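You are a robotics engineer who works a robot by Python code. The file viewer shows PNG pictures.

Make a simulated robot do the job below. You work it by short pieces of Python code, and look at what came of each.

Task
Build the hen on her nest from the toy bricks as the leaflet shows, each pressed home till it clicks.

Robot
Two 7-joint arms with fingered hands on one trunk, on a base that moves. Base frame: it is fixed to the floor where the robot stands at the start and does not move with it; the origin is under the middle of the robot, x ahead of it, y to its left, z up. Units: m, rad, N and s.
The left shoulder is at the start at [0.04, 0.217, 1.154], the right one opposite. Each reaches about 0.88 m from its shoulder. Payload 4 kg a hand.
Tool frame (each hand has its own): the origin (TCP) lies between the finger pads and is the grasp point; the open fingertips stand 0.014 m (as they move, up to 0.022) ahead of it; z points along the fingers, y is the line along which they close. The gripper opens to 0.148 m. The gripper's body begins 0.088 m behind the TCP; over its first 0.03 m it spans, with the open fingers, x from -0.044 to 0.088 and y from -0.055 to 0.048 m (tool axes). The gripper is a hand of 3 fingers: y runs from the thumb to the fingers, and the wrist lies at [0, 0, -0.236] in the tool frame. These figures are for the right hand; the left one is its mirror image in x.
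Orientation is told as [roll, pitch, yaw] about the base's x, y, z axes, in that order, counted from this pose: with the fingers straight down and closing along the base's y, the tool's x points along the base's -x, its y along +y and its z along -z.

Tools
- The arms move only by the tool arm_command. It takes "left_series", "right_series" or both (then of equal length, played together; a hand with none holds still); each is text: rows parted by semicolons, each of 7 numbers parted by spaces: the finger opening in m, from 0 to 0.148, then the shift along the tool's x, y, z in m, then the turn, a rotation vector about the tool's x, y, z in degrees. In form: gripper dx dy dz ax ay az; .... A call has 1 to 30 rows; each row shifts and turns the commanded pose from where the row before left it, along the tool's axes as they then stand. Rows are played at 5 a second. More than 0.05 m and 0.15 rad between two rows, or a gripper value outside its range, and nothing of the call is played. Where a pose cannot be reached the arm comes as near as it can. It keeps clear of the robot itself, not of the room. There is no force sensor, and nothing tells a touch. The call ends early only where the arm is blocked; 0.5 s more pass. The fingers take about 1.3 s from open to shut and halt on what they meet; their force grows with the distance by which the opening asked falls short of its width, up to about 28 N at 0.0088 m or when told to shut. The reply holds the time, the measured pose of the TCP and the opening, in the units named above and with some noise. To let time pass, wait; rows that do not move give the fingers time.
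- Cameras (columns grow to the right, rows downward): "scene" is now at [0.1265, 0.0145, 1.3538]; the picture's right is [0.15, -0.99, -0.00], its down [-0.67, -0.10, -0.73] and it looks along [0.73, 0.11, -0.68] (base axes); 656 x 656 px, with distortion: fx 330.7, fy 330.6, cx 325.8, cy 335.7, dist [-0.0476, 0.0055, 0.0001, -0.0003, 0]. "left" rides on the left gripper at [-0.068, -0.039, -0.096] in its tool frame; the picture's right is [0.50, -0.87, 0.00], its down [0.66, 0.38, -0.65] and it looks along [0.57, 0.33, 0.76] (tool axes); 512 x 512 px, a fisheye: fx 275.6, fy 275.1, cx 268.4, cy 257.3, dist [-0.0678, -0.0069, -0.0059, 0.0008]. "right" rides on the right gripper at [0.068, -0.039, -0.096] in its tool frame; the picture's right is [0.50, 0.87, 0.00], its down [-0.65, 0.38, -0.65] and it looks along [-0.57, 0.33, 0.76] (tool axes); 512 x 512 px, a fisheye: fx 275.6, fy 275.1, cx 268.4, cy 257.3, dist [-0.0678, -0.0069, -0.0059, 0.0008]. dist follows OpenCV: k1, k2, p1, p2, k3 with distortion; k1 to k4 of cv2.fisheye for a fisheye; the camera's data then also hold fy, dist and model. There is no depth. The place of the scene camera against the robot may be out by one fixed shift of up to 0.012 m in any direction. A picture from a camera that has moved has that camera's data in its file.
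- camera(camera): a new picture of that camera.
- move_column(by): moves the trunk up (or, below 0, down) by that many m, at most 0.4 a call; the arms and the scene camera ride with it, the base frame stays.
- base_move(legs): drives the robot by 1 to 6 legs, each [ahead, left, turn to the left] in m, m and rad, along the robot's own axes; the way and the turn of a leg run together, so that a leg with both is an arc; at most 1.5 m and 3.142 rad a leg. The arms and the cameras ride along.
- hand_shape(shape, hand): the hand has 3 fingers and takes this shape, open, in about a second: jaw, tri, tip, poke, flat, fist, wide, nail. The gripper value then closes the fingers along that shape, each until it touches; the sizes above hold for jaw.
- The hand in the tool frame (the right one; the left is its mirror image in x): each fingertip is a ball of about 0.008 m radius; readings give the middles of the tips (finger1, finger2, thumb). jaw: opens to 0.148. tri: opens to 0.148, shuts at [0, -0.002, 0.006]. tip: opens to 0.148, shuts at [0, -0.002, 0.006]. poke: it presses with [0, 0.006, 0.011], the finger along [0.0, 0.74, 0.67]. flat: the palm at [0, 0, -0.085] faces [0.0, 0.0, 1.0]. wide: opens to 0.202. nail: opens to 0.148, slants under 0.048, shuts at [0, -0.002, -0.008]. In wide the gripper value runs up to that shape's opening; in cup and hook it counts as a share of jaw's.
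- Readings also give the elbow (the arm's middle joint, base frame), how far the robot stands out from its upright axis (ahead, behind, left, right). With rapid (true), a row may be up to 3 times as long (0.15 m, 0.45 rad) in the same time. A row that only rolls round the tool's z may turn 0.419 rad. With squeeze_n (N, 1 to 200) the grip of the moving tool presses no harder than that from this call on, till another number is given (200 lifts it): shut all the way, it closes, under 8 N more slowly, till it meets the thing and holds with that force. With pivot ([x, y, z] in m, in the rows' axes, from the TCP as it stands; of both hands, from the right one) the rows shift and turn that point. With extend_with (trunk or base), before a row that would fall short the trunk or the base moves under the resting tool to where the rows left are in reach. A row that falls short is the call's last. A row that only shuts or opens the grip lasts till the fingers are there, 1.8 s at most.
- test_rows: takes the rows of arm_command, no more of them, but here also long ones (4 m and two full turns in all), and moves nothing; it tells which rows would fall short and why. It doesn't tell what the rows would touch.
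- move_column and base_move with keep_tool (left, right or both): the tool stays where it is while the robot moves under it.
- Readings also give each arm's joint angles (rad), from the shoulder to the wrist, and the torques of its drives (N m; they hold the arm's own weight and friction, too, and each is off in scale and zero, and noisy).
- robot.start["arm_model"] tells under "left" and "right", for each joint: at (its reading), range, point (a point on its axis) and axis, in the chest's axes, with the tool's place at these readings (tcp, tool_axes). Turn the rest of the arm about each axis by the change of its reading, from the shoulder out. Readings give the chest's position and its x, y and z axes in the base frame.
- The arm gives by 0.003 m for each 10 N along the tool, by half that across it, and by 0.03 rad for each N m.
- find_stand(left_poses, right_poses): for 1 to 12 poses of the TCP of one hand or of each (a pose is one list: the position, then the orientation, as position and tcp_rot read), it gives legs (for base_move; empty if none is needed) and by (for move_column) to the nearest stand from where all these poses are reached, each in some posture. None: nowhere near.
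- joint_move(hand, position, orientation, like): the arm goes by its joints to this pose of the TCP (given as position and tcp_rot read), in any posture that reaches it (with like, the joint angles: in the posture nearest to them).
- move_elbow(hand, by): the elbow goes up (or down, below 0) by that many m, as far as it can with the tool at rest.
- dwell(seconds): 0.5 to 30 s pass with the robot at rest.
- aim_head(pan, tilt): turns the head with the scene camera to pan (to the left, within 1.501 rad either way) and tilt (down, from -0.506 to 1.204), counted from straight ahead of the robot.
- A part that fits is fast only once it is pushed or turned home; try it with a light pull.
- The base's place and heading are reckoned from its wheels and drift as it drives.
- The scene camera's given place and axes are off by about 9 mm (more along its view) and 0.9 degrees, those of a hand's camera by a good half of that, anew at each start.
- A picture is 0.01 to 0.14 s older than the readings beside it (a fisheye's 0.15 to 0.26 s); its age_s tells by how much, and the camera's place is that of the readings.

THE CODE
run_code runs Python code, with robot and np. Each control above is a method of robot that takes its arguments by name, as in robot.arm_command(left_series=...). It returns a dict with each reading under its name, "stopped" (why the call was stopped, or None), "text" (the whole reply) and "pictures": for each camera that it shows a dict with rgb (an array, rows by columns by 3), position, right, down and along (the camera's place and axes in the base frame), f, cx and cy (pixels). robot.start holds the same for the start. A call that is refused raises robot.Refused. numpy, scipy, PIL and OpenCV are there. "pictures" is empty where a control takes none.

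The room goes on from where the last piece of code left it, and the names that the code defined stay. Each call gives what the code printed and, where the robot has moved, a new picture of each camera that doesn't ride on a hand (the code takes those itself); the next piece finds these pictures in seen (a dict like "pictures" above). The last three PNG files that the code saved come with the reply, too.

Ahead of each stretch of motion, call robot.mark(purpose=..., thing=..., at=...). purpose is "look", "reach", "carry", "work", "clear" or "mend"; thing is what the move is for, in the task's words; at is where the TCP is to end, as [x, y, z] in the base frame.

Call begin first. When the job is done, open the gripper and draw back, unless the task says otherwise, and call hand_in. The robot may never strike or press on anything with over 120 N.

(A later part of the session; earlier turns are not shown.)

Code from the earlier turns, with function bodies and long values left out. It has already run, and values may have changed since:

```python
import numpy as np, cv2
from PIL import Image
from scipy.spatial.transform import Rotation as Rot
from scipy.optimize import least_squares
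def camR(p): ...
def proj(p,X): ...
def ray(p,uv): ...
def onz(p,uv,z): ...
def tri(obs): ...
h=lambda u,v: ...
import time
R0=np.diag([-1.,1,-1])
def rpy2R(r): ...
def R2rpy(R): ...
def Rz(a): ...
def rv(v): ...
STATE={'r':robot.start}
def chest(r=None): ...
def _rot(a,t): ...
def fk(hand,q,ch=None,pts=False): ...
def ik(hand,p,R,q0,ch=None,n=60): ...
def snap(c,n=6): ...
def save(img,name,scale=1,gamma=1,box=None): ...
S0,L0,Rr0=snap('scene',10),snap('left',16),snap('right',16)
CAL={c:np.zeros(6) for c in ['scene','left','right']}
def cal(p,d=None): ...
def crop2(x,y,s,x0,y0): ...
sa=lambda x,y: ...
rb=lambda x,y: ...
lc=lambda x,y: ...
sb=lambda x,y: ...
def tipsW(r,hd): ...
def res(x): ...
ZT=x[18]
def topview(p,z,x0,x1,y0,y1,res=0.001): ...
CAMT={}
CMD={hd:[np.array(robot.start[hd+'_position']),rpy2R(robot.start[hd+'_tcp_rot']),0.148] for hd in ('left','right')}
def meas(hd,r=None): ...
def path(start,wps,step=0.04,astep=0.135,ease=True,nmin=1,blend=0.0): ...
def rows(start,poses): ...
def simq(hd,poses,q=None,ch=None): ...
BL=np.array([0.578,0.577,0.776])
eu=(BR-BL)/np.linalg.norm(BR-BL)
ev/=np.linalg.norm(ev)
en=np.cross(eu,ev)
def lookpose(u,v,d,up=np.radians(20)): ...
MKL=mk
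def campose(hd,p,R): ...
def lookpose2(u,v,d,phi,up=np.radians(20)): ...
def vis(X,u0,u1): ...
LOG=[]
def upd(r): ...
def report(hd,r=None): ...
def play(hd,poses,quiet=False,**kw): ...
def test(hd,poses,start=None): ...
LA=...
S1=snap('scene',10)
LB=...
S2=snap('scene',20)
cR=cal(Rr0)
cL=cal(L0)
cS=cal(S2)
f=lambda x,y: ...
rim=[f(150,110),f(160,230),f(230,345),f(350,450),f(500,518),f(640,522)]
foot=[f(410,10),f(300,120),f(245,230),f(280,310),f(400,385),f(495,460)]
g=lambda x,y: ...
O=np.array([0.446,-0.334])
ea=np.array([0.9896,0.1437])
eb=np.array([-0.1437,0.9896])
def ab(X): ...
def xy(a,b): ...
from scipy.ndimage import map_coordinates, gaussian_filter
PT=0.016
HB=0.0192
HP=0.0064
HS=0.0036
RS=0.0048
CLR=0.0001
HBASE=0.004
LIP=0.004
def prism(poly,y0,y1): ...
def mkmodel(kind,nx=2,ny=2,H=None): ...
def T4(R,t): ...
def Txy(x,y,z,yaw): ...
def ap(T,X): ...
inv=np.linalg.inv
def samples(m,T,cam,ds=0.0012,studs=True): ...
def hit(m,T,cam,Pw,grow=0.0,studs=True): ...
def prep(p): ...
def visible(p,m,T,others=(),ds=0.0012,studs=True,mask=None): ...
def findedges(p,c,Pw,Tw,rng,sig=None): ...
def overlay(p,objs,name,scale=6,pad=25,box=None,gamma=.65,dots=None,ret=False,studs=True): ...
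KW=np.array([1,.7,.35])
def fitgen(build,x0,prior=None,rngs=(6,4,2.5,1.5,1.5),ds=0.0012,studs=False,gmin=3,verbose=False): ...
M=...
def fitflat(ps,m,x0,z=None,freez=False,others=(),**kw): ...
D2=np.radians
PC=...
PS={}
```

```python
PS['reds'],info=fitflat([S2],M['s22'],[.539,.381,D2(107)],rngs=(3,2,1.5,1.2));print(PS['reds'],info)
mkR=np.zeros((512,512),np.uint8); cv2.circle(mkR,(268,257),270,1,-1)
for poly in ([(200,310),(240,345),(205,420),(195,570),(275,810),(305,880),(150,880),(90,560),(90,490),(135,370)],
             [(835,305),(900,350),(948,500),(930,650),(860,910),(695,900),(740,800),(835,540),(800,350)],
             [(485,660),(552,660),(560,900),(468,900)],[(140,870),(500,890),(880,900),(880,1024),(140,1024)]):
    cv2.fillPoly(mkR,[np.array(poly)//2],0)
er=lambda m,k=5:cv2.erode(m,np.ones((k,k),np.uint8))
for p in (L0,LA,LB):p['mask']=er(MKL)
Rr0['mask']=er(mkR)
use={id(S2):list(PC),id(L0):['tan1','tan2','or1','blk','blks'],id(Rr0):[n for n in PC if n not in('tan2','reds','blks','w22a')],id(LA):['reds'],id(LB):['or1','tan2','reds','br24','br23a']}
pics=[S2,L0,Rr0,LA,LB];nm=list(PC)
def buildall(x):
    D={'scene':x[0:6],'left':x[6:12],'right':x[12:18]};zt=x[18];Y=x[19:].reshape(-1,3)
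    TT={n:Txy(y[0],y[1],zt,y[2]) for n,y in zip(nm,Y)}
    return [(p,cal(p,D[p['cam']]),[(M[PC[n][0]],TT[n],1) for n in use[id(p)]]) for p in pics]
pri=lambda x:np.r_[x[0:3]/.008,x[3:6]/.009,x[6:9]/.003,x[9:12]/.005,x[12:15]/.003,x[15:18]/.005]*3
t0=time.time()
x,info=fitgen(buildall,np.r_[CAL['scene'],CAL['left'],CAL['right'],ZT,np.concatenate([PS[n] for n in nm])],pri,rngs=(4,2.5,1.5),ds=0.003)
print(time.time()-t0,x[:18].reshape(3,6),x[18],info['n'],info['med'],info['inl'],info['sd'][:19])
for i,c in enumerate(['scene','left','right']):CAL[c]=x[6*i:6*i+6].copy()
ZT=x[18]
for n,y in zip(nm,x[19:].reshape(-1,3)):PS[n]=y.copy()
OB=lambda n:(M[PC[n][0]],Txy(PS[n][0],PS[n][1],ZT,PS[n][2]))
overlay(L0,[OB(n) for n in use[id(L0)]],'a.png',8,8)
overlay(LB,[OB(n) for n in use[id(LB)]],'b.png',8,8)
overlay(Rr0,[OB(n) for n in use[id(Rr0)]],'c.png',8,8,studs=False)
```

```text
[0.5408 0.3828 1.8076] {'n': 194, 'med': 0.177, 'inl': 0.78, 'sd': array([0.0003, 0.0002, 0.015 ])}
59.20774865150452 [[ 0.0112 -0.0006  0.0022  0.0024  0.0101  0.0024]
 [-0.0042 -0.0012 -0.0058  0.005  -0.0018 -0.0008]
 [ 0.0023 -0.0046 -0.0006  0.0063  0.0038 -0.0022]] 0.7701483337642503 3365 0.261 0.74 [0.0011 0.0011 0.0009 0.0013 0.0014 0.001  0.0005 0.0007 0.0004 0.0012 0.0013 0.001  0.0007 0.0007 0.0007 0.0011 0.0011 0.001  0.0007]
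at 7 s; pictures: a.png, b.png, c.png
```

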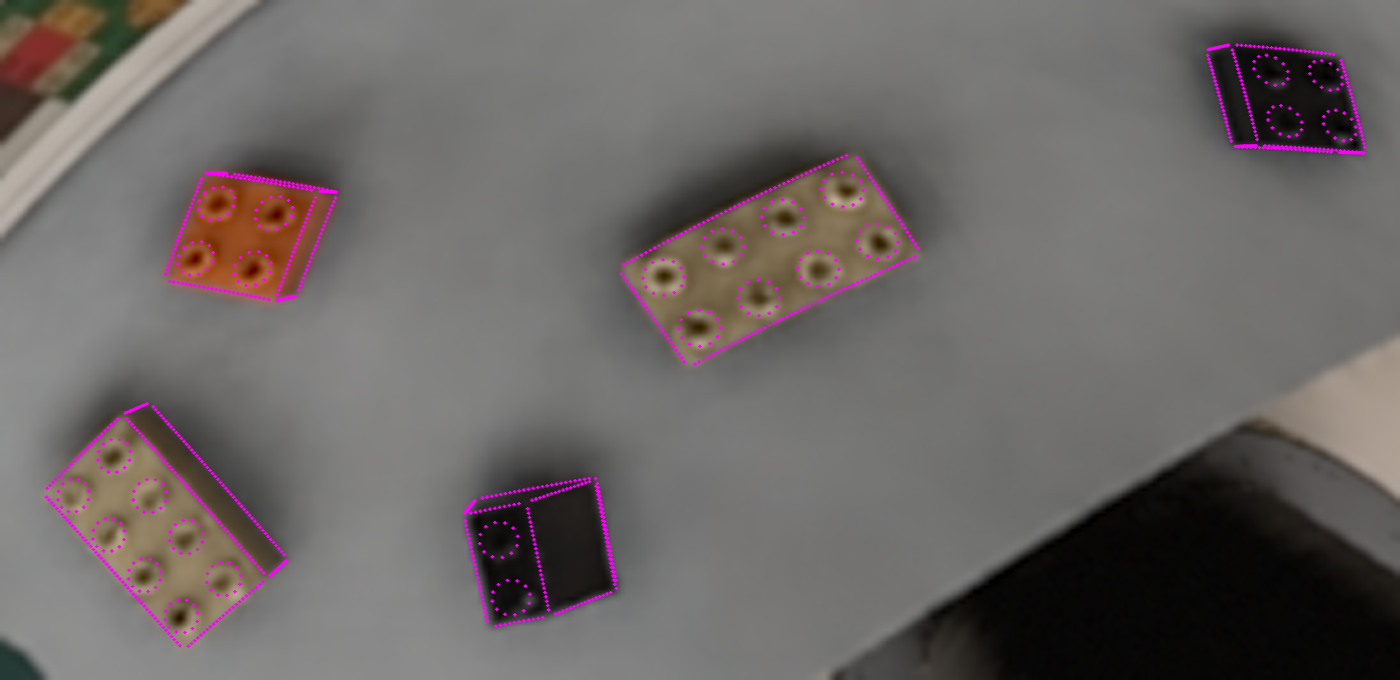

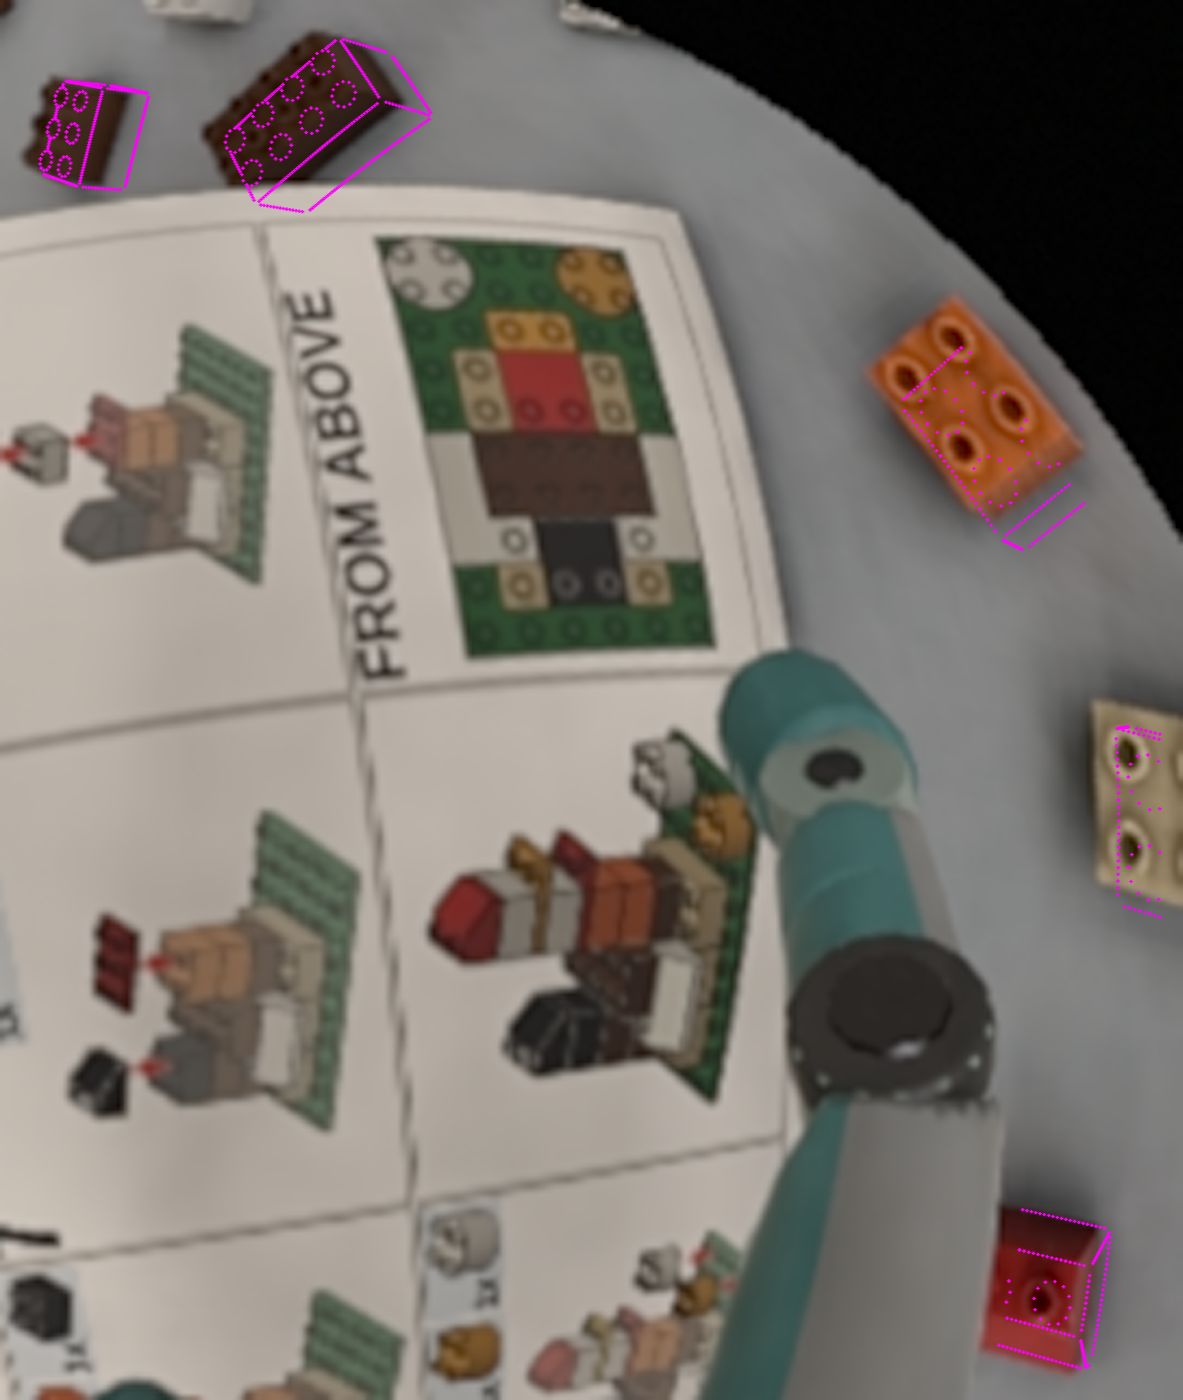

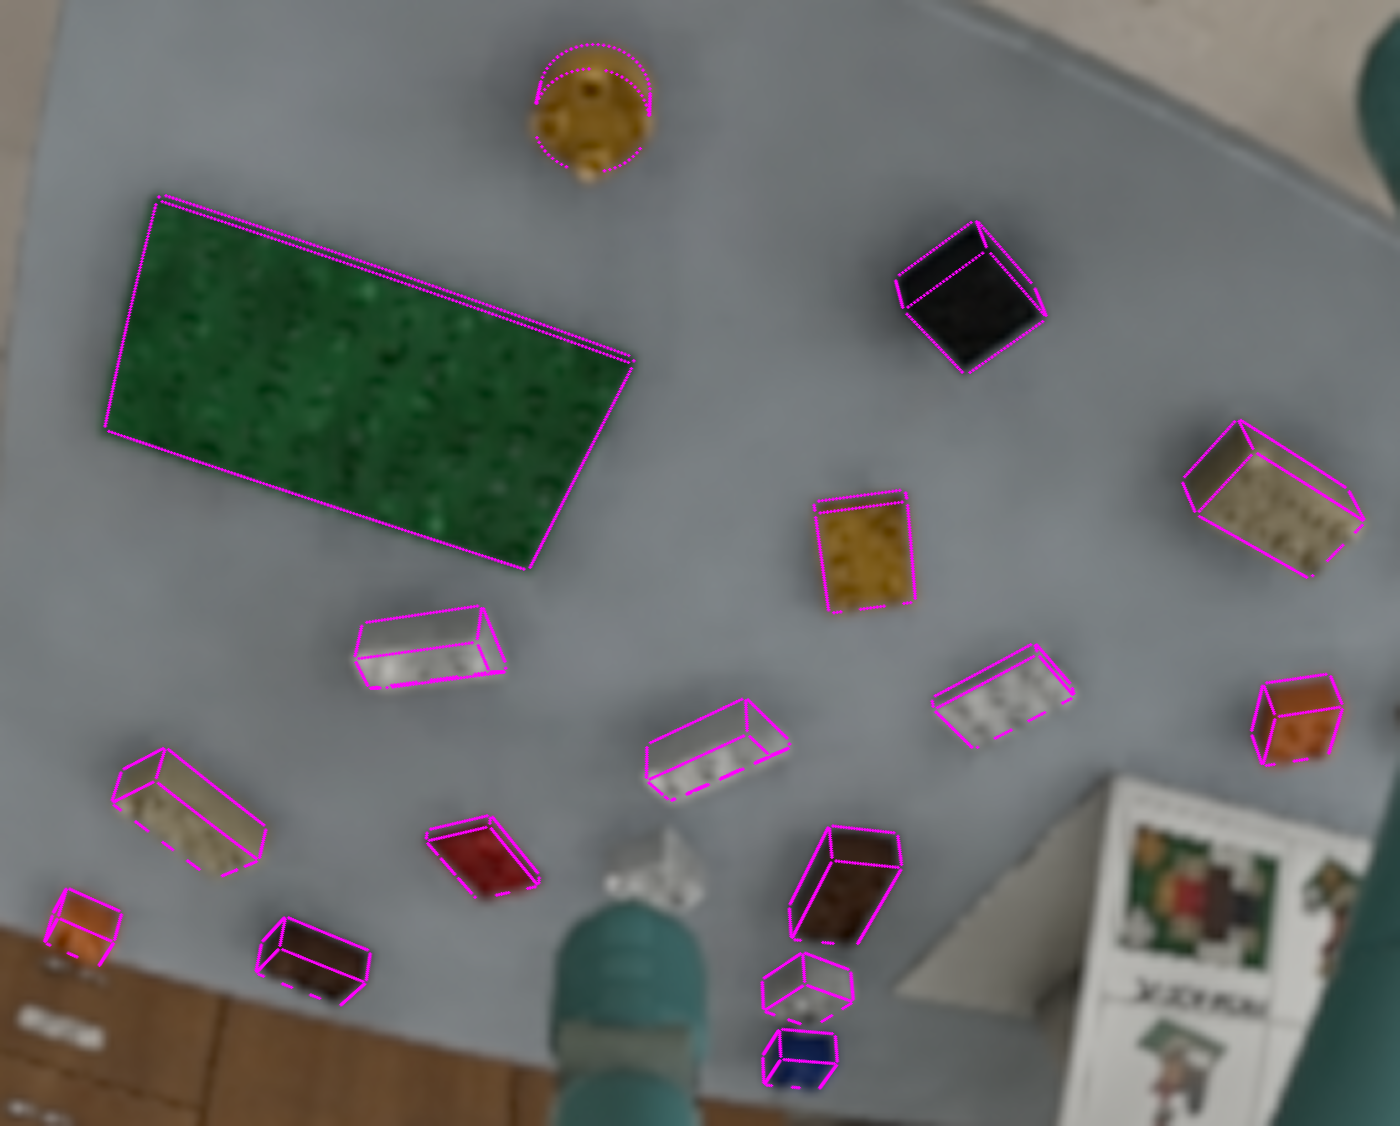

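```python
def leafrect(p,res=0.0005):
    U,V=np.meshgrid(np.arange(-.02,.44,res),np.arange(-.02,.32,res)); W=BL+U.reshape(-1,1)*eu+V.reshape(-1,1)*ev
    uv=proj(cal(p),W).reshape(*U.shape,2).astype(np.float32)
    im=cv2.remap(p['rgb'].mean(2).astype(np.float32),uv[...,0],uv[...,1],cv2.INTER_CUBIC)
    m=cv2.remap(p.get('mask',np.ones(p['rgb'].shape[:2],np.uint8)),uv[...,0],uv[...,1],cv2.INTER_NEAREST)
    return im,m,uv,W.reshape(*U.shape,3)
RA,RB,RS1=leafrect(LA),leafrect(LB),leafrect(S1)
def match(Ra,Rb,r,c,hw=30,sr=30,blur=0):
    if r-hw-sr<0 or c-hw-sr<0 or r+hw+sr>=Ra[0].shape[0] or c+hw+sr>=Ra[0].shape[1]: return None
    t=Ra[0][r-hw:r+hw+1,c-hw:c+hw+1]
    if blur: t=gaussian_filter(Ra[0],blur)[r-hw:r+hw+1,c-hw:c+hw+1]
    if not Ra[1][r-hw:r+hw+1,c-hw:c+hw+1].all() or t.std()<12: return None
    s=cv2.matchTemplate(Rb[0][r-hw-sr:r+hw+sr+1,c-hw-sr:c+hw+sr+1],t,cv2.TM_CCOEFF_NORMED)
    i,j=np.unravel_index(s.argmax(),s.shape)
    if s[i,j]<.93 or min(i,j)==0 or max(i,j)==2*sr: return None
    di=.5*(s[i-1,j]-s[i+1,j])/(s[i-1,j]-2*s[i,j]+s[i+1,j]);dj=.5*(s[i,j-1]-s[i,j+1])/(s[i,j-1]-2*s[i,j]+s[i,j+1])
    rr,cc=r+i+di-sr,c+j+dj-sr
    if not Rb[1][int(rr)-hw:int(rr)+hw,int(cc)-hw:int(cc)+hw].all(): return None
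    return np.array([map_coordinates(Rb[2][...,k],[[rr],[cc]],order=1)[0] for k in (0,1)])
LF=[]
for r in range(70,620,45):
    for c in range(70,860,45):
        for (pa,Ra,pb,Rb,bl) in ((LA,RA,LB,RB,0),(LA,RA,S1,RS1,2.5),(LB,RB,S1,RS1,2.5)):
            m_=match(Ra,Rb,r,c,blur=bl)
            if m_ is not None: LF.append((pa,Ra[2][r,c].astype(float),pb,m_))
print(len(LF),[sum(1 for l in LF if l[0] is a and l[2] is b) for a,b in ((LA,LB),(LA,S1),(LB,S1))])
def studW(n,x=None):
    m,T=OB(n);return ap(T,np.c_[m['studs'],np.full(len(m['studs']),m['H']+HS*.7)])
for n in ['or1','tan2','reds']:
    print(n,(proj(cal(LB),studW(n))*2+.5).round(),(proj(cal(LA),studW(n))*2+.5).round())
```

```text
263 [48, 112, 103]
or1 [[934. 173.]
 [960. 205.]
 [913. 191.]
 [938. 223.]] [[736. -77.]
 [755. -70.]
 [727. -72.]
 [746. -66.]]
tan2 [[1094.  391.]
 [1093.  434.]
 [1068.  380.]
 [1067.  423.]
 [1039.  370.]
 [1039.  412.]
 [1008.  361.]
 [1008.  403.]] [[882. -14.]
 [900.   0.]
 [863. -22.]
 [880.  -7.]
 [842. -27.]
 [858. -12.]
 [821. -29.]
 [836. -15.]]
reds [[937. 593.]
 [964. 600.]] [[870. 116.]
 [897. 111.]]
at 7 s; pictures: none, as the robot has not moved
```

```python
def darkpt(p,uv,r=3):
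    g=gaussian_filter(p['rgb'].mean(2),.8);u,v=np.round(uv).astype(int);w=g[v-r:v+r+1,u-r:u+r+1];i,j=np.unravel_index(w.argmin(),w.shape);v+=i-r;u+=j-r
    return np.array([u+.5*(g[v,u-1]-g[v,u+1])/(g[v,u-1]-2*g[v,u]+g[v,u+1]),v+.5*(g[v-1,u]-g[v+1,u])/(g[v-1,u]-2*g[v,u]+g[v+1,u])])
SP=[(LB,'or1',i,darkpt(LB,h(*uv))) for i,uv in enumerate([(919,157),(945,189),(897,177),(922,208)])]
SP+=[(LB,'tan2',6,darkpt(LB,h(999,349))),(LB,'tan2',7,darkpt(LB,h(1000,392))),(LB,'reds',1,darkpt(LB,h(958,599))),(LA,'reds',0,darkpt(LA,h(857,104))),(LA,'reds',1,darkpt(LA,h(884,95)))]
# freeze edge matches of the three start pictures
def edgeset(p,names,ds=0.004,rng=1.5,c=None):
    c=c or cal(p);out=[]
    for n in names:
        m,T=OB(n);P,Tg,K=visible(p,m,T,(),ds,False)
        if len(P):
            e,nn,g=findedges(p,c,ap(T,P),Tg@T[:3,:3].T,rng);w=np.clip((g-3)/10,0,1)*KW[K];out.append((p,n,P[w>0],e[w>0],nn[w>0],w[w>0]))
    return out
ES=edgeset(S2,use[id(S2)])+edgeset(L0,use[id(L0)])+edgeset(Rr0,use[id(Rr0)])
grp={}
for a,ua,b,ub in LF: grp.setdefault((id(a),id(b)),[a,b,[],[]]); grp[(id(a),id(b))][2].append(ua);grp[(id(a),id(b))][3].append(ub)
def resBA(x,split=False):
    D={'scene':x[0:6],'left':x[6:12],'right':x[12:18]};zt=x[18];n=en+x[19]*eu+x[20]*ev;n=n/np.linalg.norm(n);d0=n@(BL+.2*eu+.15*ev)+x[21]
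    Y=dict(zip(nm,x[22:22+3*len(nm)].reshape(-1,3)));pe=x[22+3*len(nm):].reshape(-1,6)
    cs={id(p):cal(p,D[p['cam']]+pe[i]) for i,p in enumerate((S1,S2,L0,Rr0,LA,LB))};o=[[],[],[]]
    for a,b,ua,ub in grp.values():
        ca=cs[id(a)];v=ray(ca,ua);X=ca['position']+v*((d0-n@ca['position'])/(v@n))[:,None];o[0].append((proj(cs[id(b)],X)-ub).ravel())
    for p,nn,i,uv in SP:
        m=M[PC[nn][0]];y=Y[nn];o[1].append((proj(cs[id(p)],ap(Txy(y[0],y[1],zt,y[2]),[[*m['studs'][i],m['H']+.002]]))[0]-uv))
    for p,nn,P,e,no,w in ES:
        y=Y[nn];o[2].append(((proj(cs[id(p)],ap(Txy(y[0],y[1],zt,y[2]),P))-e)*no).sum(1)*w)
    o=[np.concatenate(k) for k in o]
    if split:return o
    return np.r_[o[0]/.6,o[1]/.4,o[2]/.8,pri(x)/3,(pe/np.r_[[.0004]*3,[.0007]*3]).ravel()]
x0=np.r_[CAL['scene'],CAL['left'],CAL['right'],ZT,0,0,0,np.concatenate([PS[n] for n in nm]),np.zeros(36)]
sol=least_squares(resBA,x0,x_scale='jac',loss='soft_l1',max_nfev=30);x=sol.x
print(x[:18].reshape(3,6),x[18:22],[np.abs(o).mean().round(2) for o in resBA(x,True)],resBA(x,True)[1].round(1));print(x[22+3*len(nm):].reshape(-1,6))
print(np.sqrt(np.diag(np.linalg.pinv(sol.jac.T@sol.jac)))[:19])
```

```text
[[ 0.0234 -0.0022 -0.0008  0.0015 -0.0024  0.0035]
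 [ 0.0015  0.0037 -0.0092  0.0084 -0.0004 -0.0062]
 [-0.0016 -0.0052 -0.0023  0.0029  0.0116 -0.0048]] [ 0.7765  0.0018  0.0094 -0.0011] [np.float64(0.12), np.float64(0.8), np.float64(0.35)] [ 0.1 -0.1 -0.1  0.1  0.3  0.1  0.2 -0.1  0.1 -0.2 -0.2 -0.1  0.1 -0.   0.1 -0.1 -7.1  5.3]
[[ 0.      0.0002  0.0001 -0.0003  0.0003 -0.    ]
 [-0.     -0.0002 -0.0001  0.0003 -0.0003  0.    ]
 [-0.0001  0.0001 -0.0001  0.     -0.0002  0.0001]
 [-0.     -0.     -0.      0.      0.0001 -0.0001]
 [-0.0003  0.001  -0.     -0.0002 -0.0003 -0.0003]
 [ 0.0006 -0.0016  0.0001  0.0002  0.0006  0.0001]]
[0.0027 0.0025 0.0025 0.0026 0.0024 0.0024 0.0016 0.003  0.0011 0.0023 0.0029 0.0023 0.0025 0.0025 0.0019 0.0022 0.0028 0.0025 0.0025]
at 7 s; pictures: none, as the robot has not moved
```

```python
for i,c in enumerate(['scene','left','right']):CAL[c]=x[6*i:6*i+6].copy()
ZT=x[18]
for n,y in zip(nm,x[22:22+3*len(nm)].reshape(-1,3)):PS[n]=y.copy()
SP=SP[:-1]
print({n:(PS[n][:2].round(4).tolist(),round(np.degrees(PS[n][2]),1)) for n in nm})
def Rc(c,hd='left'): return Rz(c-D2(150 if hd=='left' else 30))@R0
def handpts(p,R,g):
    r=g/2+.008;o=[]
    for az in (30,150,270):
        d=np.array([np.cos(D2(az)),np.sin(D2(az)),0]);o+=[(d*r+[0,0,.006],.011),(d*(r*.5+.045)+[0,0,-.035],.016)]
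    o+=[(np.array([-.075,-.043,-.105]),.035),(np.array([0,0,-.12]),.055),(np.array([0,0,-.24]),.075)]
    return np.array([p+R@a for a,b in o]),np.array([b for a,b in o])
def leafclear(poses):
    out=[]
    for p,R,g in poses:
        X,r=handpts(p,R,g);d=X-BL;u=np.clip(d@eu,0,.42);v=np.clip(d@ev,0,.30)
        out.append((np.linalg.norm(d-u[:,None]*eu-v[:,None]*ev,axis=1)-r).min())
    return np.array(out)
c=PS['tan2'][2]+np.pi; u=np.array([np.cos(c),np.sin(c),0])
G=np.r_[PS['tan2'][:2],ZT]+u*0.0123
H1=(G+[0,0,0.095],Rc(c),0.066)
pp=path(CMD['left'],[H1]);print(len(pp),leafclear(pp).round(3));t=test('left',pp);print(t)
print(simq('left',pp)[0][-1])
```

```text
{'tan2': ([0.5095, 0.2714], np.float64(4.9)), 'tan1': ([0.485, 0.1035], np.float64(91.5)), 'tan3': ([0.8537, -0.1732], np.float64(63.4)), 'br23a': ([0.8716, 0.0503], np.float64(52.6)), 'br23b': ([0.9385, -0.0854], np.float64(83.5)), 'br24': ([0.7485, 0.0976], np.float64(18.5)), 'ws1': ([0.6997, 0.0017], np.float64(65.6)), 'ws2': ([0.7058, -0.1195], np.float64(41.4)), 'or1': ([0.5641, 0.2053], np.float64(37.4)), 'or2': ([0.9867, -0.1983], np.float64(-4.2)), 'blk': ([0.4801, -0.0449], np.float64(-16.7)), 'blks': ([0.4431, 0.1922], np.float64(-110.9)), 'redp': ([0.8165, -0.0466], np.float64(54.7)), 'yelp': ([0.5847, -0.0088], np.float64(40.0)), 'w22a': ([0.7787, 0.0184], np.float64(-25.3)), 'w22b': ([0.8317, 0.1362], np.float64(-5.1)), 'reds': ([0.539, 0.3794], np.float64(103.7)), 'yr': ([0.4838, -0.1724], np.float64(-36.8)), 'blue': ([0.8967, 0.1764], np.float64(18.2)), 'wp': ([0.6191, 0.084], np.float64(-20.1)), 'base': ([0.6128, -0.1917], np.float64(-83.4))}
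18 [0.047 0.056 0.066 0.074 0.073 0.072 0.072 0.073 0.075 0.078 0.082 0.086 0.091 0.097 0.103 0.097 0.093 0.092]
every row is in reach
[ 1.3003  0.8305 -1.3228  1.7521 -2.4161  2.024  -0.7431]
at 7 s; pictures: scene
```

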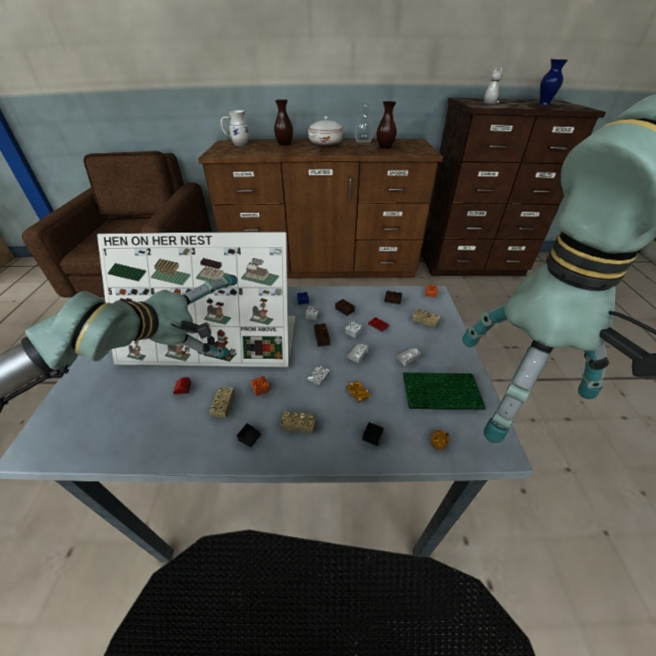

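```python
robot.mark(purpose='reach',thing='tan 2x4 brick',at=list(map(float,G+[0,0,.018])))
play('left',pp[:10]);print(STATE['r']['left_fingertips']);LC=snap('left',12)
play('left',pp[10:]);print(STATE['r']['left_fingertips'],STATE['r']['left_joint angles']);LD=snap('left',12);S3=snap('scene',8)
overlay(LC,[OB(n) for n in nm],'a.png',2.5,box=[0,0,512,512],studs=False)
overlay(LD,[OB(n) for n in nm],'b.png',2.5,box=[0,0,512,512],studs=False)
```

```text
left t 9.8 p [0.5432 0.2844 0.9054] rpy [ 12.61 -25.73 -10.77] err mm [-1.32  0.32  1.54] deg [ 0.23 -0.12 -0.21] w 0.0976 stopped None
[[-0.0499, 0.0289, 0.0058], [0.0503, 0.0282, 0.0063], [0.0001, -0.0578, 0.0062]]
left t 11.9 p [0.4971 0.2713 0.8725] rpy [-0.11 -0.17 34.84] err mm [-0.13  0.96  1.  ] deg [ 0.   -0.21 -0.11] w 0.0662 stopped None
[[-0.0347, 0.0207, 0.0064], [0.0351, 0.0198, 0.0066], [-0.0006, -0.0412, 0.0053]] [1.337, 0.85, -1.365, 1.784, -2.381, 1.991, -0.707]
at 12 s; pictures: scene, a.png, b.png
```

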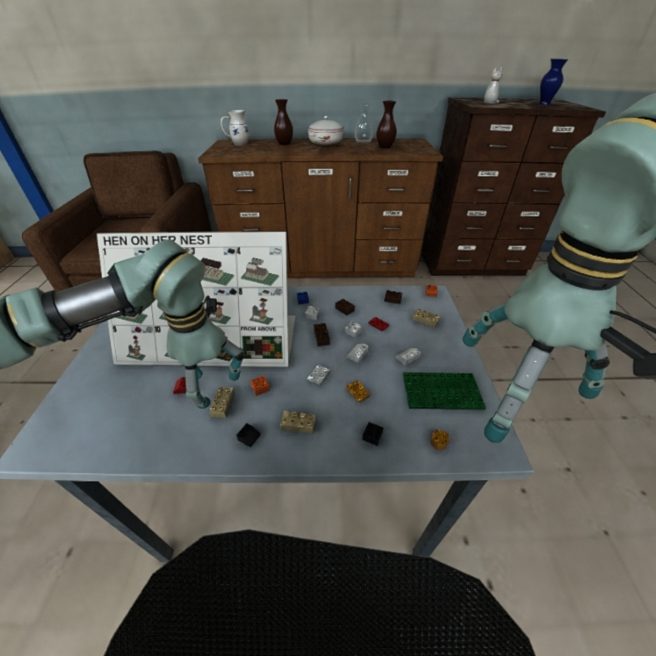

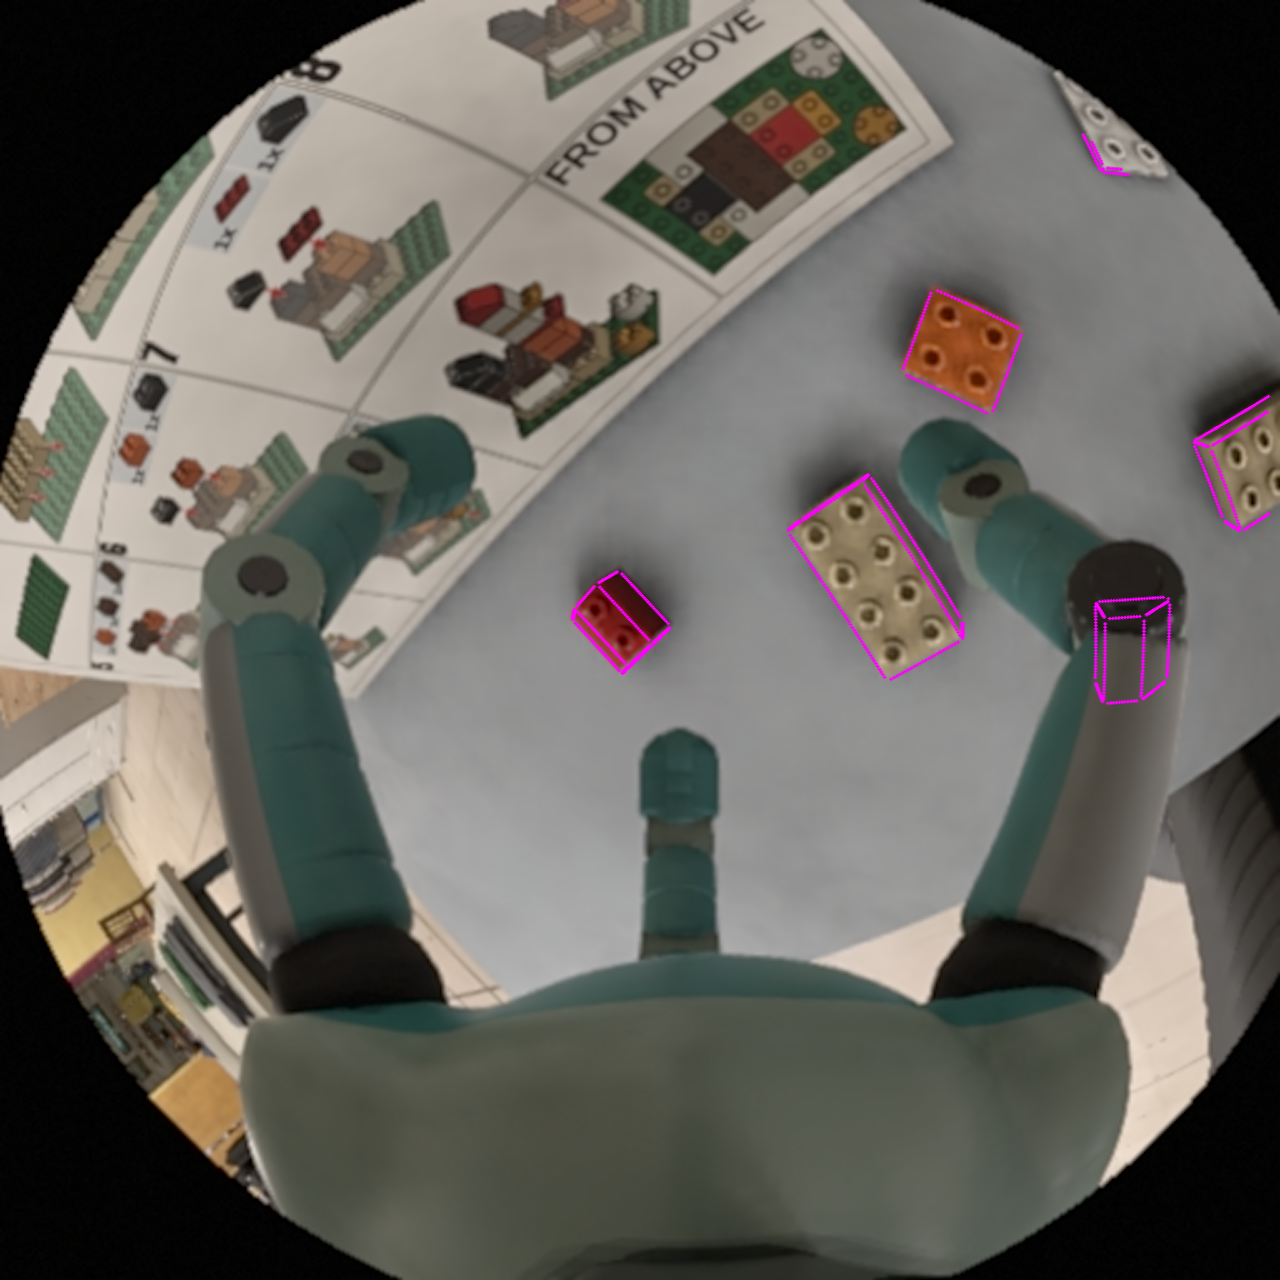

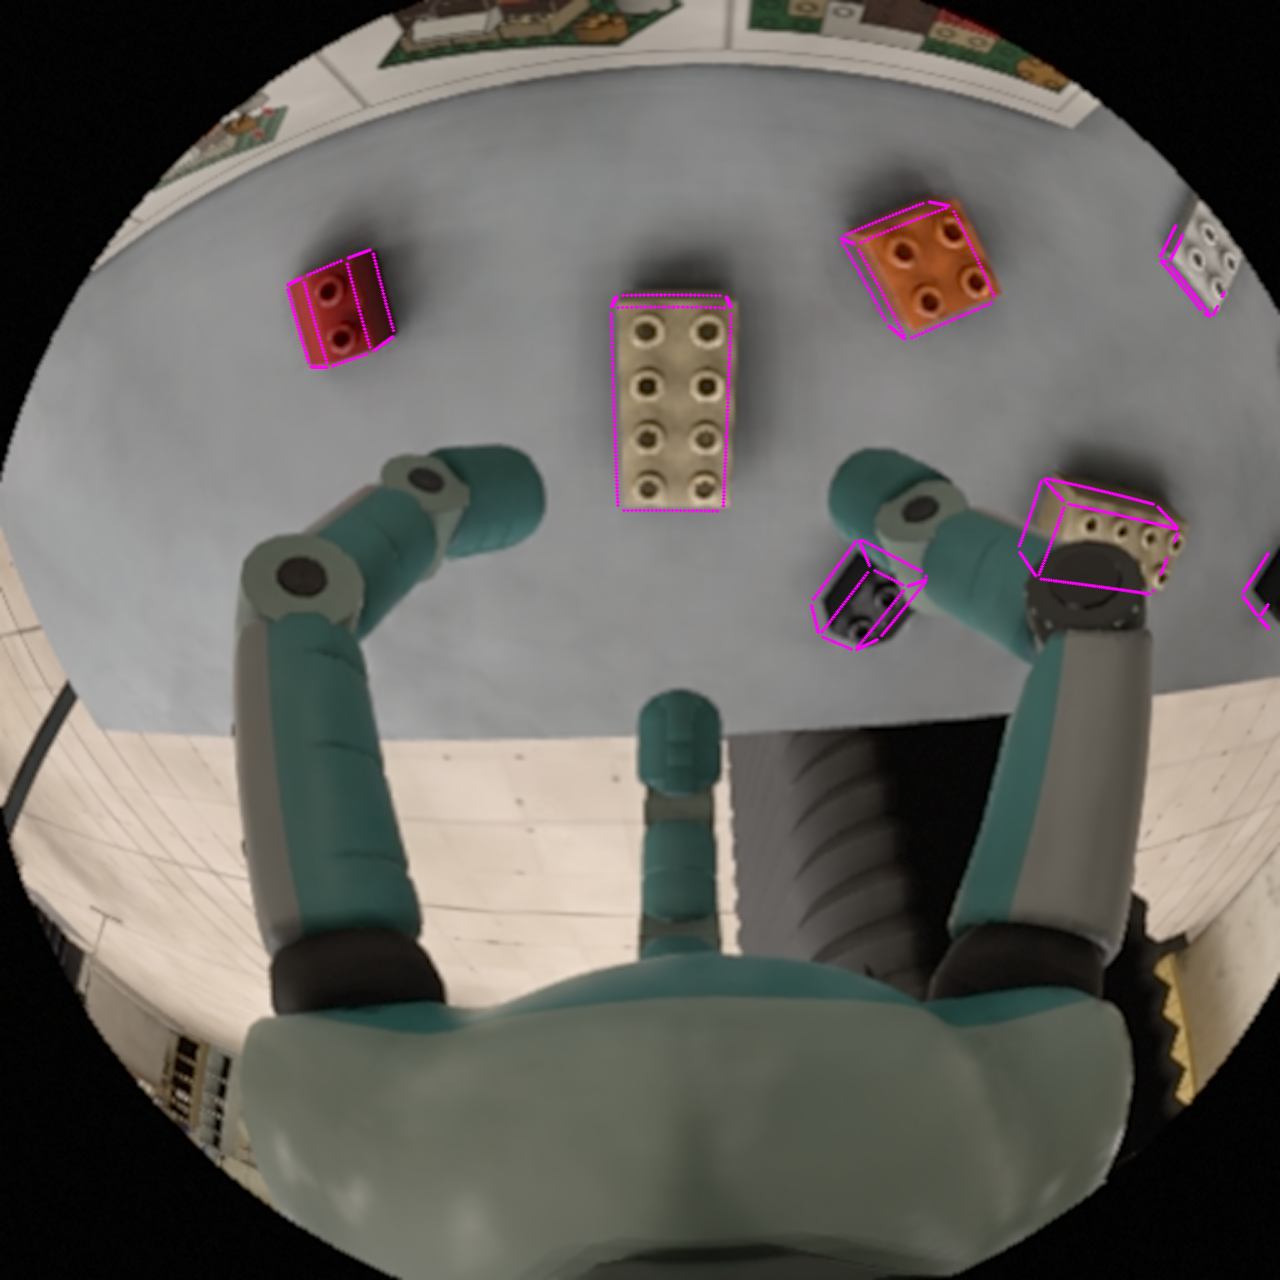

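```python
def toolcam(p,d=None):
    "camera dict in the tool frame"
    q=dict(p);q['position']=CAMT[p['cam']][0];q['right'],q['down'],q['along']=CAMT[p['cam']][1].T;return cal(q,d)
# nominal mount averaged over readings
o=[];oR=[]
for p in (L0,LA,LB,LC,LD):
    pp_,RR=meas('left',p['state']);o.append(RR.T@(p['position']-pp_));oR.append(RR.T@camR(p))
print(np.array(o));print([np.degrees(Rot.from_matrix(a@oR[0].T).as_rotvec()).round(3) for a in oR])
CAMT['left']=(np.mean(o,0),Rot.from_matrix(oR).mean().as_matrix());print(CAMT['left'])
def fplane(p,uv,az,off):
    c=toolcam(p);d=np.array([np.cos(D2(az)),np.sin(D2(az)),0]);n=np.cross([0,0,1],d);n*=np.sign(n@c['position'])
    v=ray(c,uv);t=(off-n@c['position'])/(v@n);X=c['position']+v*t[:,None];return np.c_[X@d,X[:,2]]*1000
s25=lambda L:[crop2(x,y,2.5,0,0) for x,y in L]
print('open f1',fplane(L0,[h(203,461),h(231,350)],150,.009),'th',fplane(L0,[h(890,465),h(863,355)],270,.009))
print('.098 f1',fplane(LC,s25([(262,577),(365,461)]),150,.009),'th',fplane(LC,s25([(1126,583),(981,486)]),270,.009))
print('.066 f1',fplane(LD,s25([(302,577),(426,479)]),150,.009),'th',fplane(LD,s25([(1085,575),(920,510)]),270,.009))
def tipdraw(p,rad=.008):
    c=toolcam(p);o=[]
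    for t in p['state']['left_fingertips']:
        v=np.array(t)-c['position'];v/=np.linalg.norm(v);a=np.cross(v,[0,0,1.]);a/=np.linalg.norm(a);b=np.cross(v,a)
        th=np.linspace(0,2*np.pi,24)[:,None];o.append(proj(c,np.array(t)+rad*(np.cos(th)*a+np.sin(th)*b)))
    return np.vstack(o)
overlay(LD,[OB('tan2')],'a.png',5,box=[90,100,470,350],dots=tipdraw(LD))
overlay(LC,[OB('tan2')],'b.png',5,box=[90,100,470,350],dots=tipdraw(LC))
save(S3['rgb'],'c.png',10,.7,(150,320,280,430))
```

```text
[[-0.0677 -0.0384 -0.0957]
 [-0.068  -0.042  -0.0959]
 [-0.0671 -0.0385 -0.0958]
 [-0.0689 -0.0394 -0.095 ]
 [-0.068  -0.0395 -0.0963]]
[array([0., 0., 0.]), array([ 0.04 , -0.023, -0.023]), array([-0.13 ,  0.001, -0.092]), array([ 0.038, -0.007,  0.06 ]), array([ 0.033, -0.041, -0.061])]
(array([-0.0679, -0.0396, -0.0958]), array([[ 0.4998,  0.6556,  0.5661],
       [-0.8662,  0.3779,  0.327 ],
       [ 0.0005, -0.6538,  0.7567]]))
open f1 [[ 64.9581 -43.4241]
 [ 76.9026 -10.8676]] th [[ 70.0444 -46.7303]
 [ 81.8832 -16.2279]]
.098 f1 [[ 63.8982 -42.8836]
 [ 62.3111  -8.1239]] th [[ 71.5375 -47.981 ]
 [ 62.3485 -16.3751]]
.066 f1 [[ 58.9685 -39.6966]
 [ 51.185   -5.5611]] th [[ 67.2344 -43.6295]
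 [ 51.4603 -15.8209]]
at 12 s; pictures: a.png, b.png, c.png
```

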